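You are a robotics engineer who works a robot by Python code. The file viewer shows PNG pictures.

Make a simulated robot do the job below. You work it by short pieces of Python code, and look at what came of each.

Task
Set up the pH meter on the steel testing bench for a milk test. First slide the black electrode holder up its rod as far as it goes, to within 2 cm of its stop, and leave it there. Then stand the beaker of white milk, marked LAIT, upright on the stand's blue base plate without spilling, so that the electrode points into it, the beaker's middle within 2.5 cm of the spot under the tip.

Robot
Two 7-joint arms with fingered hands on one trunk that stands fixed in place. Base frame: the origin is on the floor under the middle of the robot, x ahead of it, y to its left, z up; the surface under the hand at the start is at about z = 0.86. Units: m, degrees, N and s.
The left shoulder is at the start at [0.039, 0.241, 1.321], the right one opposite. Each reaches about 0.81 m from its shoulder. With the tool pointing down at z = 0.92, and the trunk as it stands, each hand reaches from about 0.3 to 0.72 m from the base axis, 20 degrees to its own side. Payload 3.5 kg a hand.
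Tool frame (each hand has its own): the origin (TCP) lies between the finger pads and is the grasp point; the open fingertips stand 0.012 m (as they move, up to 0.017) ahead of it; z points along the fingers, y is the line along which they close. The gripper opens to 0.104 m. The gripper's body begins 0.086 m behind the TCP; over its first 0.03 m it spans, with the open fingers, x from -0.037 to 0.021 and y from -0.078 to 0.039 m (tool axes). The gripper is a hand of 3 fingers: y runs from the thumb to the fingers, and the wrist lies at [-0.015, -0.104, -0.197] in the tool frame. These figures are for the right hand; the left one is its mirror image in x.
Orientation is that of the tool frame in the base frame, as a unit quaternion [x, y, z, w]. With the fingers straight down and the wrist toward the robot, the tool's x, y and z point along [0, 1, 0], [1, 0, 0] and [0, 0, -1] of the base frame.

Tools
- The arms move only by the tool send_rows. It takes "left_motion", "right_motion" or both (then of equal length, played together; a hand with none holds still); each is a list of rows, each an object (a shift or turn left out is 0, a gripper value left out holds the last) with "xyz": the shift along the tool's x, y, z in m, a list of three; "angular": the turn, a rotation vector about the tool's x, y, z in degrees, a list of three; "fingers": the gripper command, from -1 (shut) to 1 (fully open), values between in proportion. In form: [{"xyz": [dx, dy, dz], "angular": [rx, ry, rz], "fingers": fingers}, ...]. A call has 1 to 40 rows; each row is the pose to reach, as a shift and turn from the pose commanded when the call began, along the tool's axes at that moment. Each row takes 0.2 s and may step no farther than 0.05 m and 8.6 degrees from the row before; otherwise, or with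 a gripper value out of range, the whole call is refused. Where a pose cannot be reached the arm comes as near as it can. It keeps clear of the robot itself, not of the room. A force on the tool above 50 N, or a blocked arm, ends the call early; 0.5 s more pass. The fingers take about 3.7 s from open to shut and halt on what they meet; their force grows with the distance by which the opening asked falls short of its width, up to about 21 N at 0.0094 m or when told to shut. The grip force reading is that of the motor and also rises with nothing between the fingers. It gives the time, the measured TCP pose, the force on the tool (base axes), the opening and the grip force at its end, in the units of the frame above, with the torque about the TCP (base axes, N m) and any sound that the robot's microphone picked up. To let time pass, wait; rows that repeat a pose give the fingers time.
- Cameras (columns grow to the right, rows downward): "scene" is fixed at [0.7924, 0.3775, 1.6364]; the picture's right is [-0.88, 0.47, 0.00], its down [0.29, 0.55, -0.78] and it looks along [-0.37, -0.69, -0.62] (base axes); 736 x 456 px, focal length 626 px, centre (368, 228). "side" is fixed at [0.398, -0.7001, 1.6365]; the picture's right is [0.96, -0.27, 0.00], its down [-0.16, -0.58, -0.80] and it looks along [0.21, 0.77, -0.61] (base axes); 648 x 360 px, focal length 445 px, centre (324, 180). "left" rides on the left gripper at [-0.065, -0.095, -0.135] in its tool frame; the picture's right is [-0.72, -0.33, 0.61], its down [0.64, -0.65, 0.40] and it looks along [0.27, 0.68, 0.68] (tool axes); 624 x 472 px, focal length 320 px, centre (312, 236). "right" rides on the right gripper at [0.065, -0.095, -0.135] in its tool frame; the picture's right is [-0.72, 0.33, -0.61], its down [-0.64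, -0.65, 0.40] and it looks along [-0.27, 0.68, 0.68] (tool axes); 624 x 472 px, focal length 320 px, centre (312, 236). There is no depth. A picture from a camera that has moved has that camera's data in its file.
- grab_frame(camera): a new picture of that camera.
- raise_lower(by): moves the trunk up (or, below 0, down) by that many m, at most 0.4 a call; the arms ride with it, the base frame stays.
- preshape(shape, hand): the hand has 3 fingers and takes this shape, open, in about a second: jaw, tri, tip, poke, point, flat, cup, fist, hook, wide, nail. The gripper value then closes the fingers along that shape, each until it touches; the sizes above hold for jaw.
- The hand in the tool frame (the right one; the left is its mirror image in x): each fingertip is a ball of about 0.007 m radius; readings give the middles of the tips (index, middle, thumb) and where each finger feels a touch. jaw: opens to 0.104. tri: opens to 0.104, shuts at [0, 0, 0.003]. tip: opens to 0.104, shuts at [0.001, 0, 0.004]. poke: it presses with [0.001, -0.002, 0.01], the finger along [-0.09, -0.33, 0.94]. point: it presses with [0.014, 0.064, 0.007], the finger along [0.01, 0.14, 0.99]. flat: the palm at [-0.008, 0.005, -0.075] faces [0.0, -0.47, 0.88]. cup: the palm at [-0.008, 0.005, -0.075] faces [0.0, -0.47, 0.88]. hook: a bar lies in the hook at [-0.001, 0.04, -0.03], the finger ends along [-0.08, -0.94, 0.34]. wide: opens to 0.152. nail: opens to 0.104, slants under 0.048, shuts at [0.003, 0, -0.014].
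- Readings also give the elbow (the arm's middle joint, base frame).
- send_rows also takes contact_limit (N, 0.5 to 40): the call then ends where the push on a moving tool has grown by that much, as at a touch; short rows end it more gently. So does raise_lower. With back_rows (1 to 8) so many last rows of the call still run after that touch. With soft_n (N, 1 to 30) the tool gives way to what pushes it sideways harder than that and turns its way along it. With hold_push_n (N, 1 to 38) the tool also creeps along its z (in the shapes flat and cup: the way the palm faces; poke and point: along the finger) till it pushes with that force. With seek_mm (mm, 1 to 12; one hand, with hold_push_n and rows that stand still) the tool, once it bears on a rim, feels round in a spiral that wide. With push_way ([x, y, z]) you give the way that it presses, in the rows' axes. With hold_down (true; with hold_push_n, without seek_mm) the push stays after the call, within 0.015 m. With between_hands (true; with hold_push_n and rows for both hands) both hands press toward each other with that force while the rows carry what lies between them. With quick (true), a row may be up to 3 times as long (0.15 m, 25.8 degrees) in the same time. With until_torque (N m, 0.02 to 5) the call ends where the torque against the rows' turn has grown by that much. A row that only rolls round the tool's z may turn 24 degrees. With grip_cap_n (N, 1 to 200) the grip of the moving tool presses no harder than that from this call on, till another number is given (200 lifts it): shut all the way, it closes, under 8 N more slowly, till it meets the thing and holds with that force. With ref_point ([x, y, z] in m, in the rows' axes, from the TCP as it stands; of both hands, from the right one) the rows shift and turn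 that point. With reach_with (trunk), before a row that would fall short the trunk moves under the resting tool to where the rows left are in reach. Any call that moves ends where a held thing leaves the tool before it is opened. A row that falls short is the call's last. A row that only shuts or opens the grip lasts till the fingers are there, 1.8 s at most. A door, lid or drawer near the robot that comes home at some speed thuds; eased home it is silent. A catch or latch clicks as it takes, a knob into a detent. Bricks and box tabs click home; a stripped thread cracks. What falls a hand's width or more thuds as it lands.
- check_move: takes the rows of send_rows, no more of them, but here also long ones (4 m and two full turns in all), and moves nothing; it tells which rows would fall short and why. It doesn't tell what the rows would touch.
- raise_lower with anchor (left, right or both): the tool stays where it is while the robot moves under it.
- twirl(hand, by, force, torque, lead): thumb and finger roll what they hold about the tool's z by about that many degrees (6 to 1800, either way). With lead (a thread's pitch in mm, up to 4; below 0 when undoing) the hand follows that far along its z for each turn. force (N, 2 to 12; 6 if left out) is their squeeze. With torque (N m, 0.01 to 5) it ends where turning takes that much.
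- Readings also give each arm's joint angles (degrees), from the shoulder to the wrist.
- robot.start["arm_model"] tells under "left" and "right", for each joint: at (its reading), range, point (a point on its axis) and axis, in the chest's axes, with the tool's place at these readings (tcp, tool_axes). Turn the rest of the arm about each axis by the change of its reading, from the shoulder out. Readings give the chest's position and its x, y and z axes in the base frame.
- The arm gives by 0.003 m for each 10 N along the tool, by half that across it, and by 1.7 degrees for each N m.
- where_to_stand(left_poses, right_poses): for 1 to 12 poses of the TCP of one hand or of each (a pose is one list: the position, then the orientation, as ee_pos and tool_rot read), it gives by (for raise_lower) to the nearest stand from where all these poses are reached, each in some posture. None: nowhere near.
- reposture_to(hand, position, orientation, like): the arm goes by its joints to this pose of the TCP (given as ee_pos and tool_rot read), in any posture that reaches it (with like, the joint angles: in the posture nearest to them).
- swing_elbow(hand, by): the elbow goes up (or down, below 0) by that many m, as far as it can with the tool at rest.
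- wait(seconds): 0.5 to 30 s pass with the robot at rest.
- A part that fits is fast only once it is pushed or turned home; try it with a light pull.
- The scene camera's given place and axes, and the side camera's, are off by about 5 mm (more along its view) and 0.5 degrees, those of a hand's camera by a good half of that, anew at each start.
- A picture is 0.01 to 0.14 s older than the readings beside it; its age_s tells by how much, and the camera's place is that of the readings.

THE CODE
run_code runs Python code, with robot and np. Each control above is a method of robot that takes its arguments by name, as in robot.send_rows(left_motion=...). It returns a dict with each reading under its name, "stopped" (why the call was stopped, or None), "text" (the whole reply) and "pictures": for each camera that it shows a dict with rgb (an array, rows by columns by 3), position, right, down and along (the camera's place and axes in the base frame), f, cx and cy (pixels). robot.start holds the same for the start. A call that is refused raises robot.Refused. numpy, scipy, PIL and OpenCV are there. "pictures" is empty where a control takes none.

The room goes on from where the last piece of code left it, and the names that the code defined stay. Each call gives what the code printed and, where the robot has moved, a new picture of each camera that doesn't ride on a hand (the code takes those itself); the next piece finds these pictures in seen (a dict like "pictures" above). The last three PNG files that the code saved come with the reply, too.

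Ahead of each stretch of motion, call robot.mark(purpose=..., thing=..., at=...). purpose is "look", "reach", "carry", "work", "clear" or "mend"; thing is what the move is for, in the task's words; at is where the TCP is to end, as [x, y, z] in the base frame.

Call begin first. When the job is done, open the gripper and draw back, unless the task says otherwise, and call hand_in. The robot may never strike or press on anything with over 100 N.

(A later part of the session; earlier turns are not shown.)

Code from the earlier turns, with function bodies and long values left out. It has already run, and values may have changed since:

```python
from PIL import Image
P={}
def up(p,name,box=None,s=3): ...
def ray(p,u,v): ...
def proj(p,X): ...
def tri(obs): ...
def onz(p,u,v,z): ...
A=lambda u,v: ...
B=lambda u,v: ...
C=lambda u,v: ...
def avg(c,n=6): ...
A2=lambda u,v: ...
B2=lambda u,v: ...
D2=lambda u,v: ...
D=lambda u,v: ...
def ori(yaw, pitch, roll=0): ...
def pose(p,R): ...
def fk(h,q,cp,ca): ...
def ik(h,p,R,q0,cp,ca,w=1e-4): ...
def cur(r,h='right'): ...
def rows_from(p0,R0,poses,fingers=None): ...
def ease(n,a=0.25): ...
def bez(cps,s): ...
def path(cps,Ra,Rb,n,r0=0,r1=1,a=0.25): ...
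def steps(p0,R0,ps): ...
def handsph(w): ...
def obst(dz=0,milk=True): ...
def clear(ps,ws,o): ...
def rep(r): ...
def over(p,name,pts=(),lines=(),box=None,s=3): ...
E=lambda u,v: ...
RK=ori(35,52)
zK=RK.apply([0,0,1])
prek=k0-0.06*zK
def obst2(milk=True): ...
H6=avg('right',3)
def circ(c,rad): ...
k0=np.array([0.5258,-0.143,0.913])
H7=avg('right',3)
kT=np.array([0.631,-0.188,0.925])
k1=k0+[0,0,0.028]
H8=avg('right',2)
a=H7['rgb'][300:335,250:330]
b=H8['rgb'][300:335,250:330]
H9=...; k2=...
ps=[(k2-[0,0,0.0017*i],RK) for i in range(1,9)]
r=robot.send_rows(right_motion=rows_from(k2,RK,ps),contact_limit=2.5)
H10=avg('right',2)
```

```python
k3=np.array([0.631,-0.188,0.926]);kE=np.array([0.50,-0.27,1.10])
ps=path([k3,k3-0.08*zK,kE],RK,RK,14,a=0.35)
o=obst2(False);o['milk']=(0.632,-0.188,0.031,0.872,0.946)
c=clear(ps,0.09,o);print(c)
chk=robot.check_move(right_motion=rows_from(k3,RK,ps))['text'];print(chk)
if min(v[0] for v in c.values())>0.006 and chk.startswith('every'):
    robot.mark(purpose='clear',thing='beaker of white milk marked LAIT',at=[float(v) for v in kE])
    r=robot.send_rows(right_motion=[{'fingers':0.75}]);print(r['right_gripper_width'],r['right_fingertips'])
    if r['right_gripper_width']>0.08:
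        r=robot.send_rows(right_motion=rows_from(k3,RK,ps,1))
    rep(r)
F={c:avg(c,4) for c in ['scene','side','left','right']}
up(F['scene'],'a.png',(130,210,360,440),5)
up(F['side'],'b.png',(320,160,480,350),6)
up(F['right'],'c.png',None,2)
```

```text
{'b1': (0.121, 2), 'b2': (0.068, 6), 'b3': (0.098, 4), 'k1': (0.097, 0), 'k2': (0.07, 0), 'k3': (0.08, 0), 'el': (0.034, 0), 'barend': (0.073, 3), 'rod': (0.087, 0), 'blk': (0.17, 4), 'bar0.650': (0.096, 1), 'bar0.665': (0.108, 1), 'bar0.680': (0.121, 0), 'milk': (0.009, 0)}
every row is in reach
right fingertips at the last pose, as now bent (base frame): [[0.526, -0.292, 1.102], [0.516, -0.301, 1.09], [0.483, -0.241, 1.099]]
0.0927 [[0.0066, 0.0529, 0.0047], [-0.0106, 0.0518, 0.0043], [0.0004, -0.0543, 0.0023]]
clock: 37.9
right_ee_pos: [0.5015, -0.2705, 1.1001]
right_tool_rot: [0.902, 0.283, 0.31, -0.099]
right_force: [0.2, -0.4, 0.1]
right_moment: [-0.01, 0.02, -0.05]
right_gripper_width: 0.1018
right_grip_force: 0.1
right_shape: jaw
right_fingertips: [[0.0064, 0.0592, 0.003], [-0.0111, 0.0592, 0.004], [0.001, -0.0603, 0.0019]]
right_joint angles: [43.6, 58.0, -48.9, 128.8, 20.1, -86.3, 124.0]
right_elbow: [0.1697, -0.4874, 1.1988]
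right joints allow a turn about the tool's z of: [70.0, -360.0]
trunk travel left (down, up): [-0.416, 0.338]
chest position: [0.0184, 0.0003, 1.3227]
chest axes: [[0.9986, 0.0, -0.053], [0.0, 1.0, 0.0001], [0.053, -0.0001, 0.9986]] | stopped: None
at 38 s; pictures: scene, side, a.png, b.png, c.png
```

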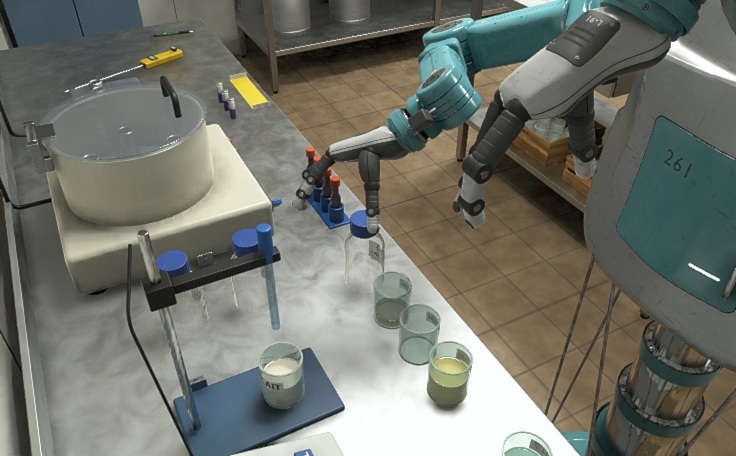

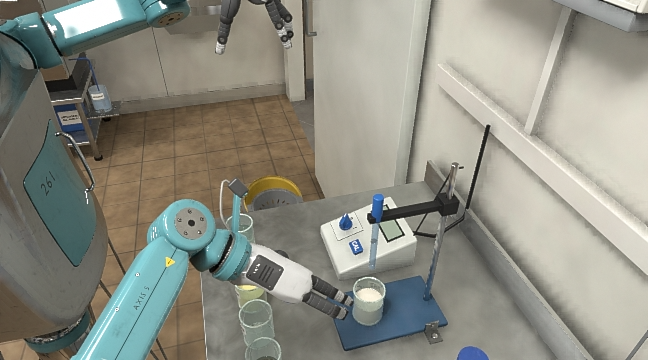

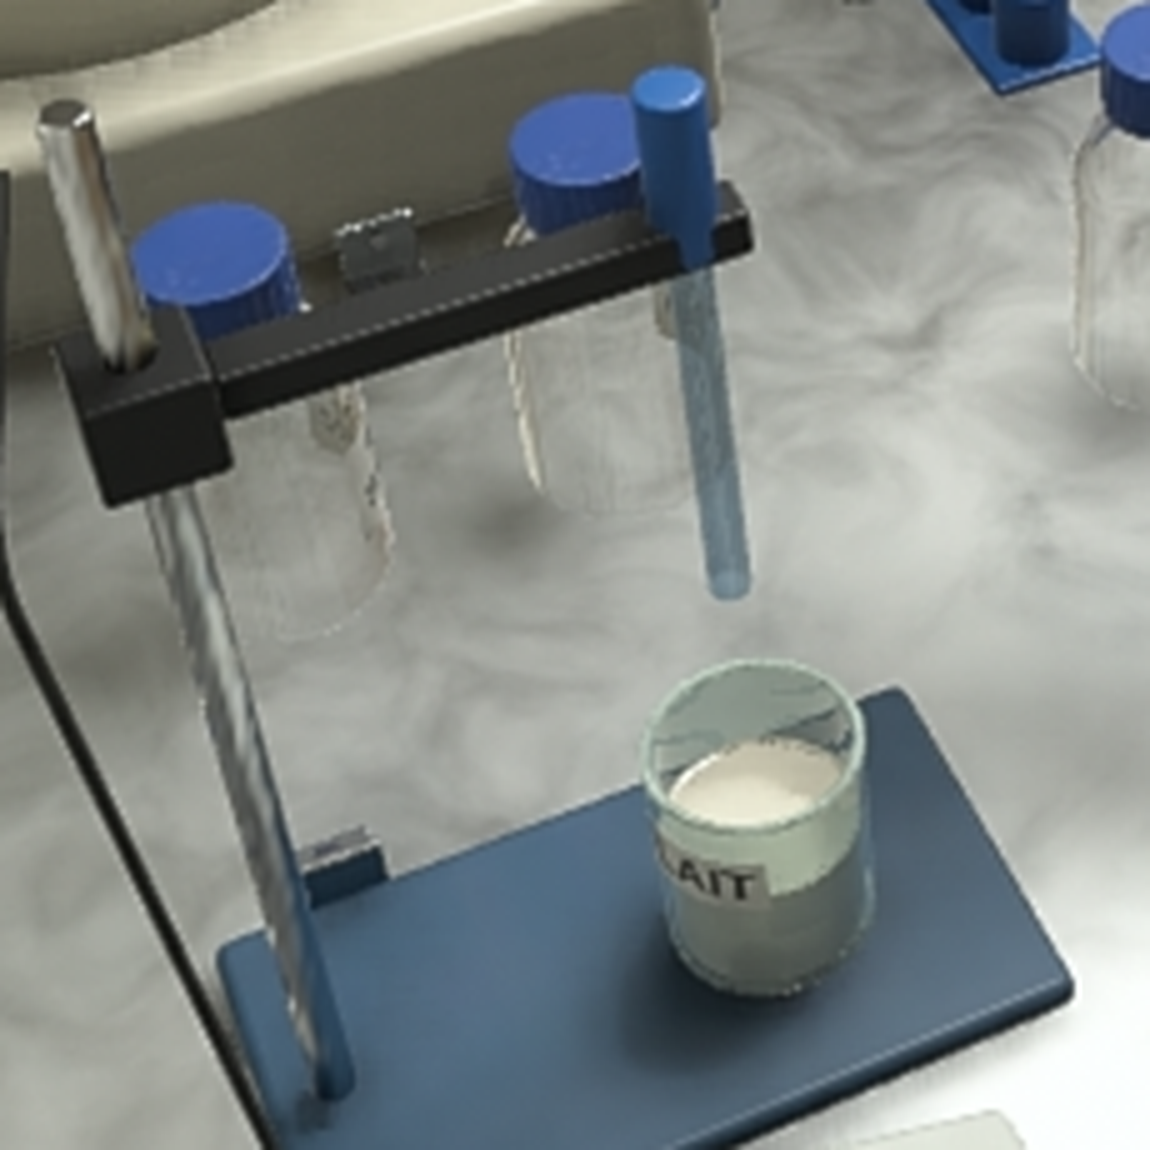

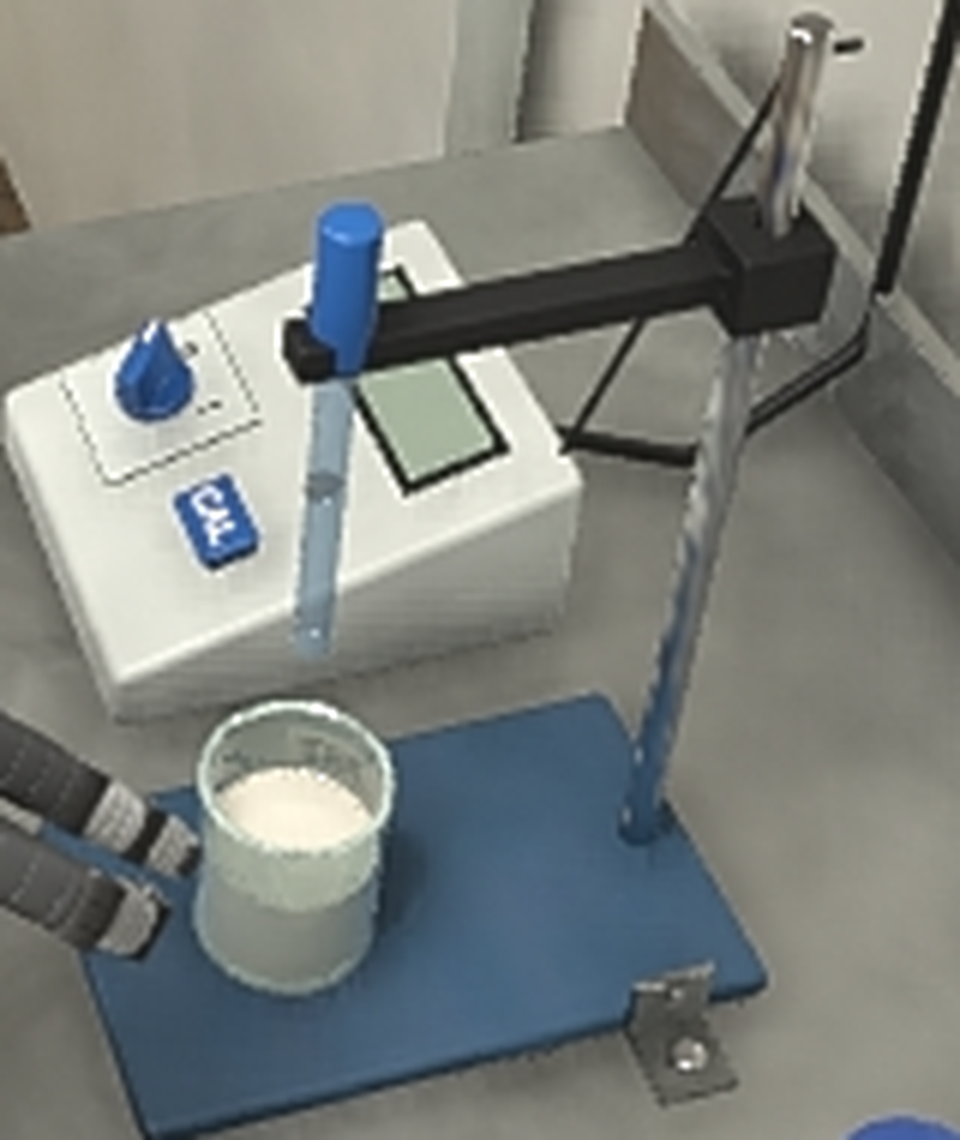

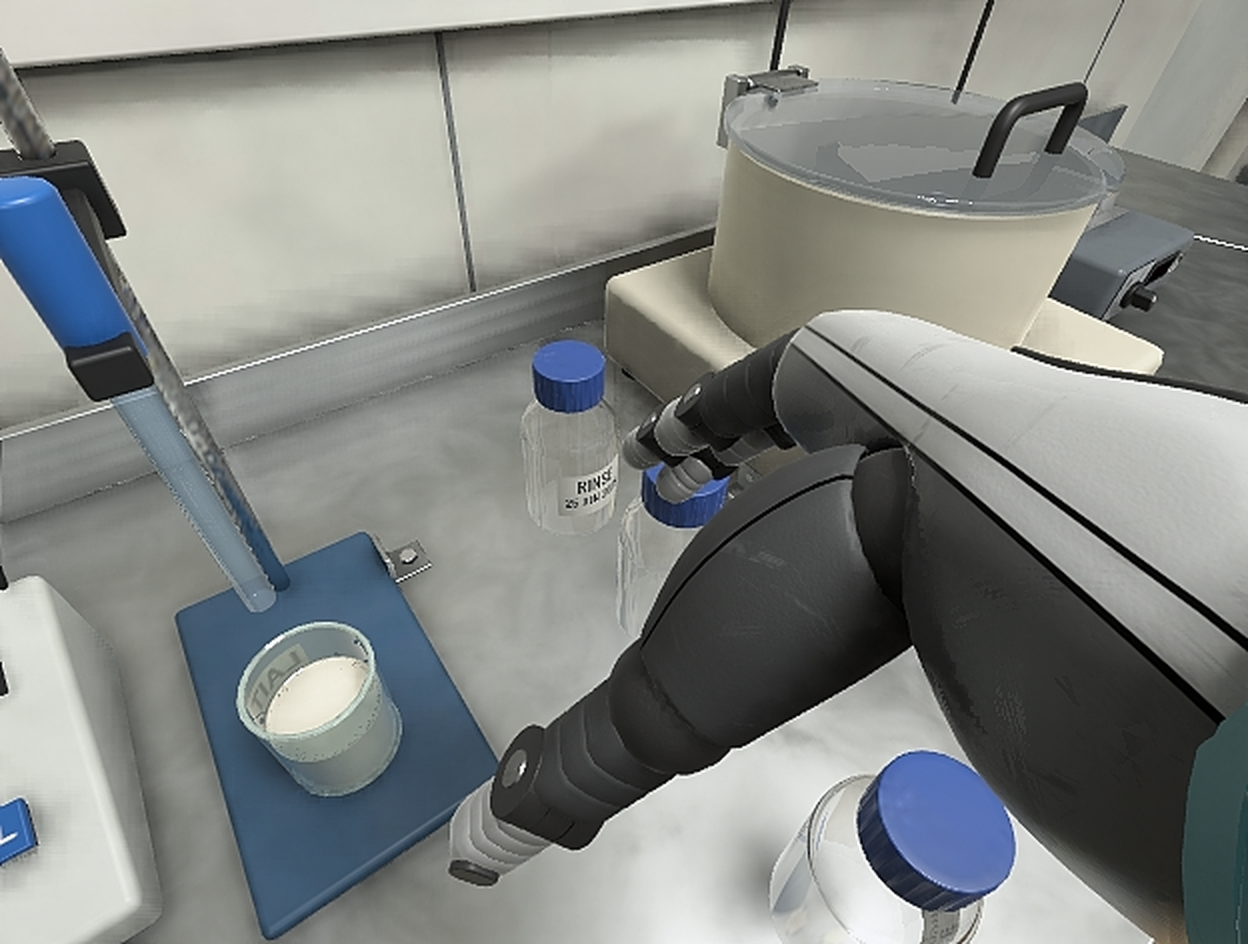

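```python
a=lambda u,v:(F['scene'],130+u/5,210+v/5)
b=lambda u,v:(F['side'],320+u/6,160+v/6)
c=lambda u,v:(F['right'],u/2,v/2)
t,_=tri([a(730,584),b(312,644),c(260,598)]);m,_=tri([a(755,745),b(296,777),c(306,681)]);cap,_=tri([a(669,89),b(351,222)])
cap0,_=tri([A2(858,127),B2(300,260)])
print('tip',t,'rim',m,'offset',np.linalg.norm((t-m)[:2]),'holder rise',cap-cap0)
d=np.abs(F['scene']['rgb']-P['scene']['rgb']).mean(2)
Image.fromarray(np.clip(d*4,0,255).astype('uint8')).resize((1472,912)).save('a.png')
```

```text
tip [ 0.6321 -0.1879  1.0118] rim [ 0.6309 -0.1863  0.9461] offset 0.001947489798948588 holder rise [-0.0005 -0.0009  0.1201]
at 38 s; pictures: a.png
```

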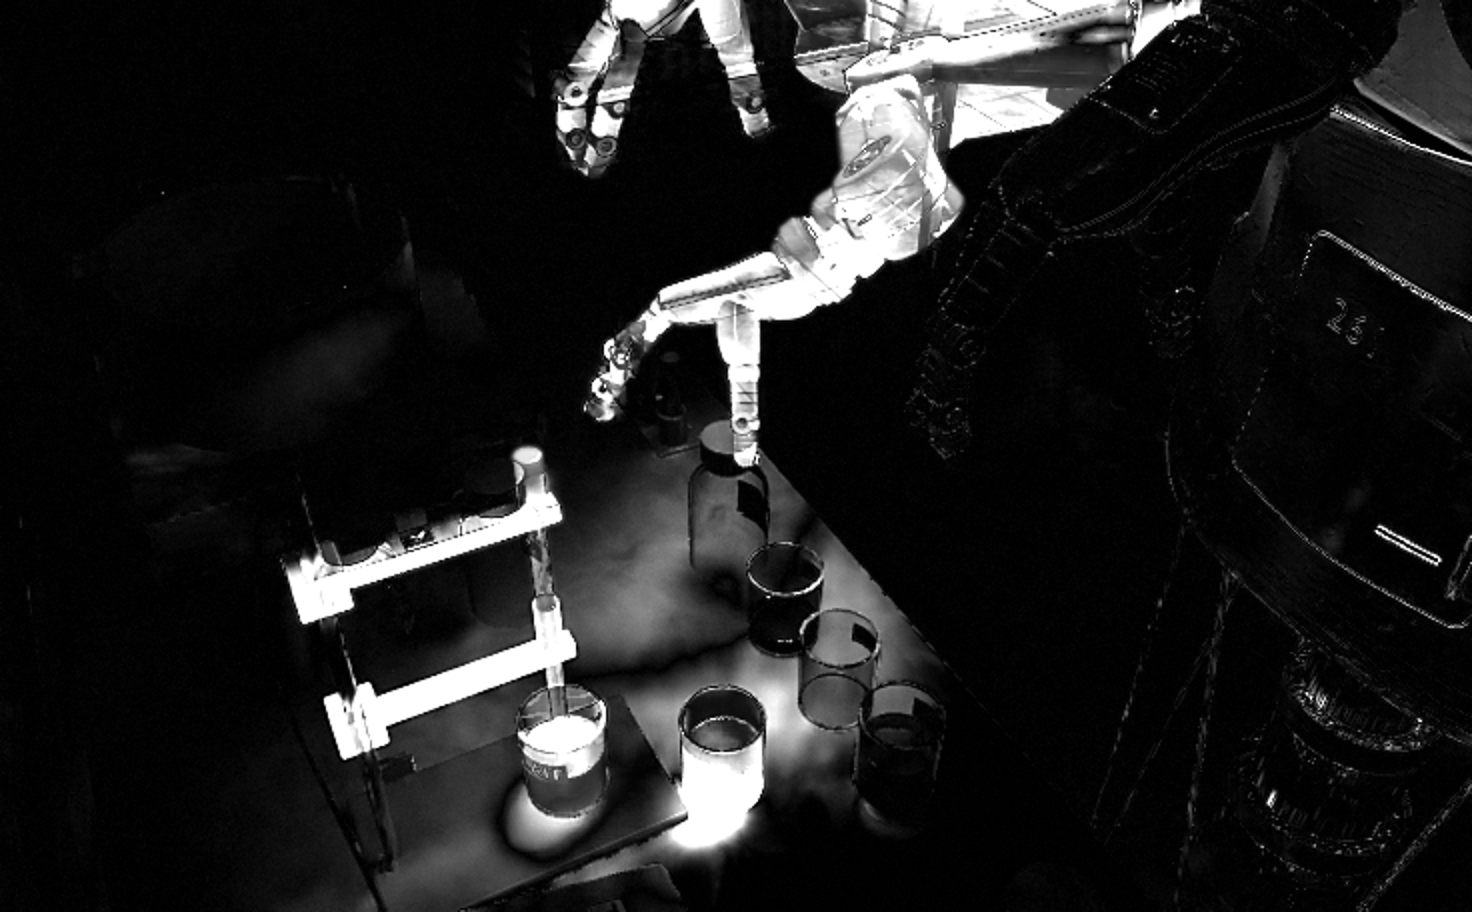

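```python
def crop(p,Xc,half,sz=500):
    u=proj(p,Xc);h=half*p['f']/((np.array(Xc)-p['position'])@p['along'])
    return Image.fromarray(np.asarray(p['rgb']).astype('uint8')).crop((int(u[0]-h),int(u[1]-h),int(u[0]+h),int(u[1]+h))).resize((sz,sz),Image.LANCZOS)
im=Image.new('RGB',(2000,1000))
for i,cn in enumerate(['scene','side','left','right']):
    im.paste(crop(F[cn],[0.631,-0.187,0.92],0.06),(500*i,500))
    im.paste(crop(P[cn] if cn!='right' else H6,[0.526,-0.143,0.908],0.06),(500*i,0))
im.save('a.png')
im=Image.new('RGB',(1600,800))
for i,h in enumerate([H9,H10]):
    im.paste(Image.fromarray(h['rgb'].astype('uint8')).crop((230,215,370,355)).resize((800,800),Image.LANCZOS),(800*i,0))
im.save('b.png')
```

```text
at 38 s; pictures: a.png, b.png
```

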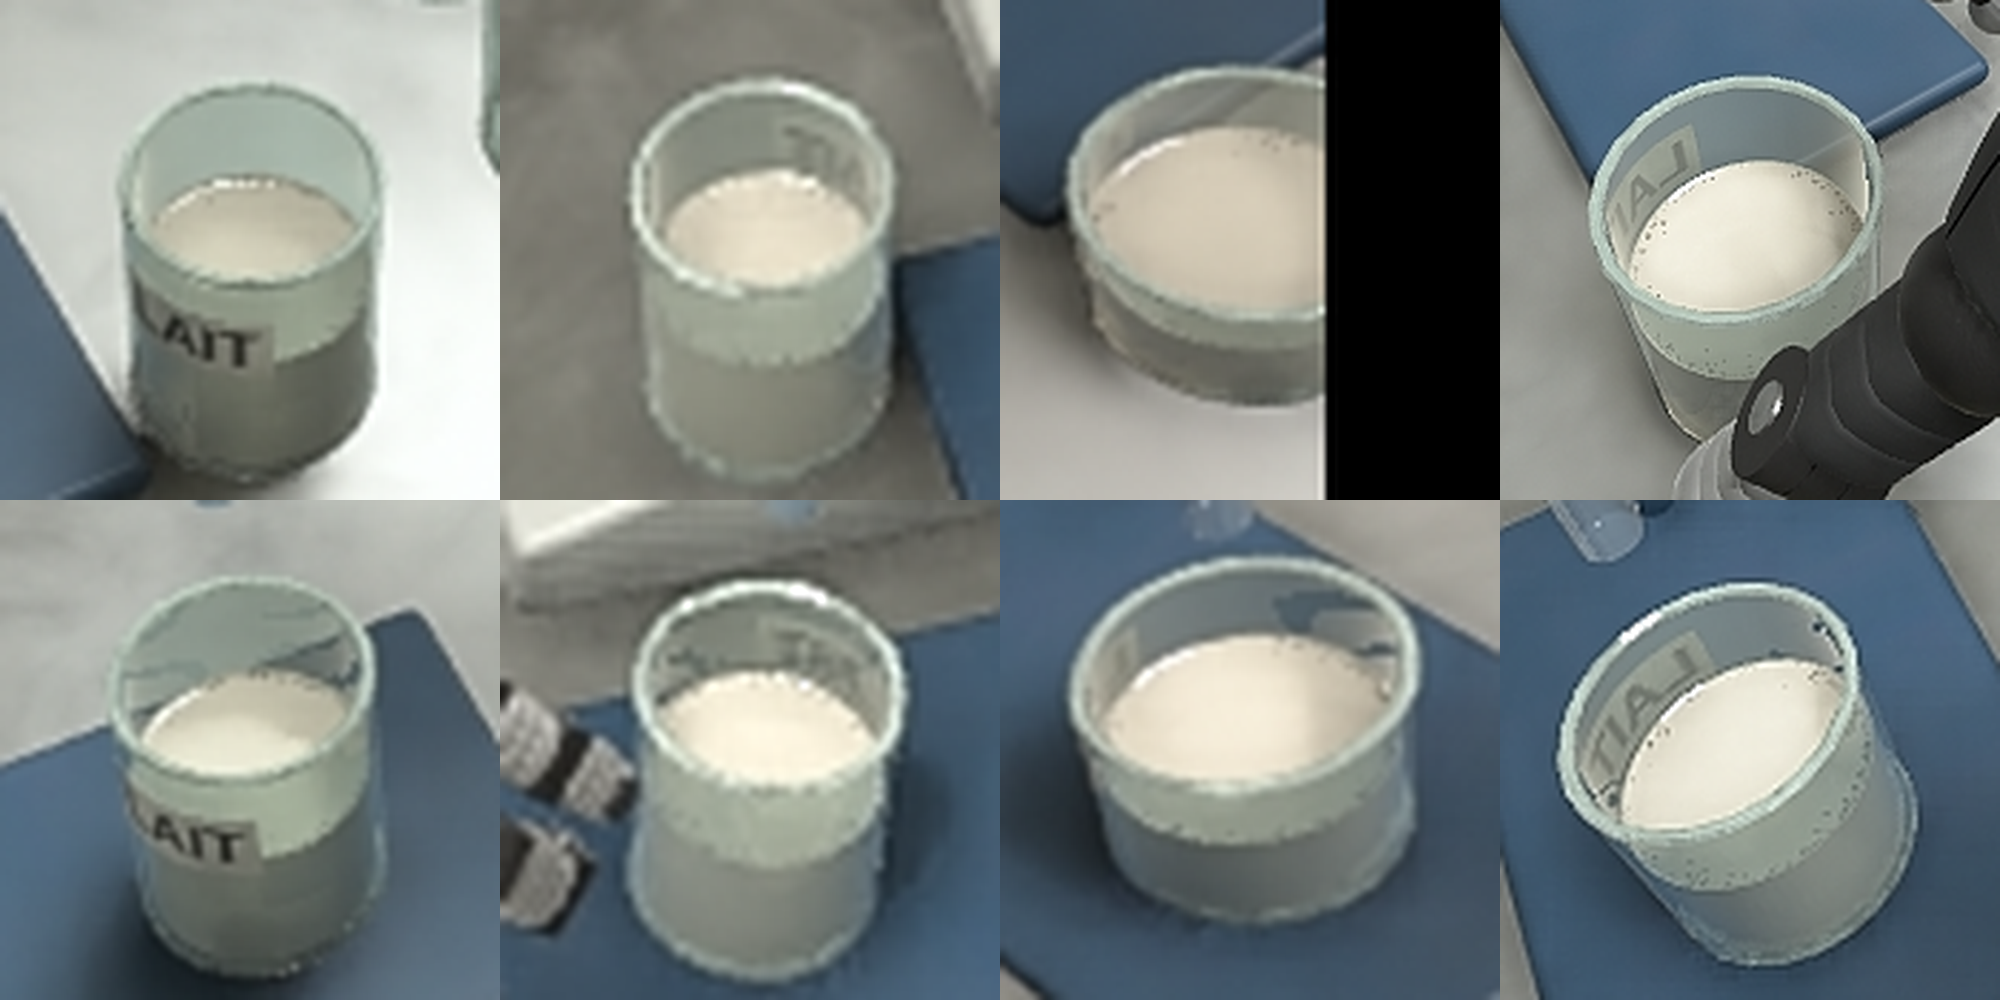

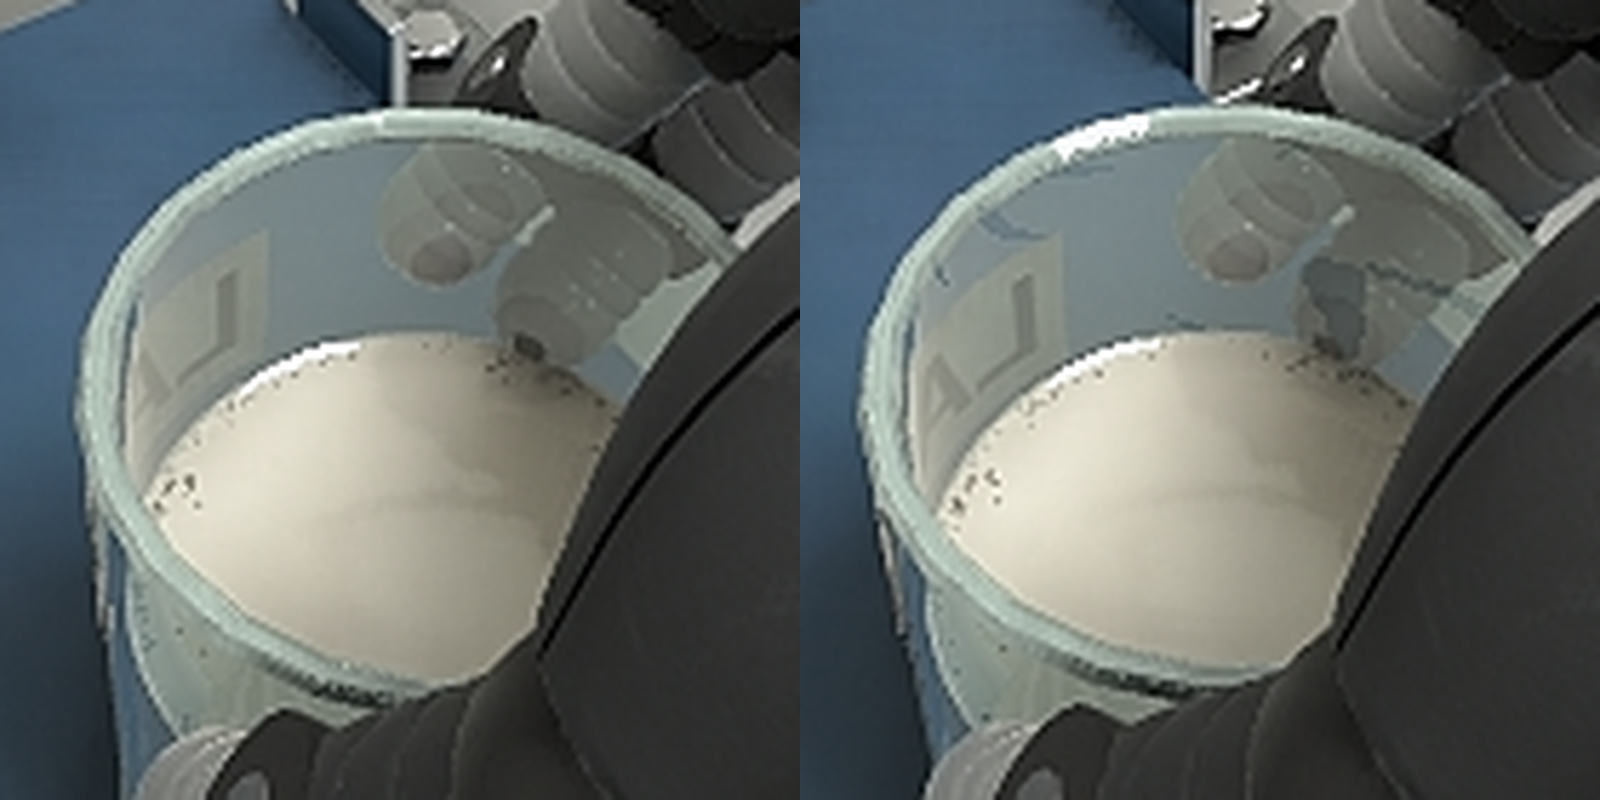

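Request:
hand_in()

```text
Handed in.
```

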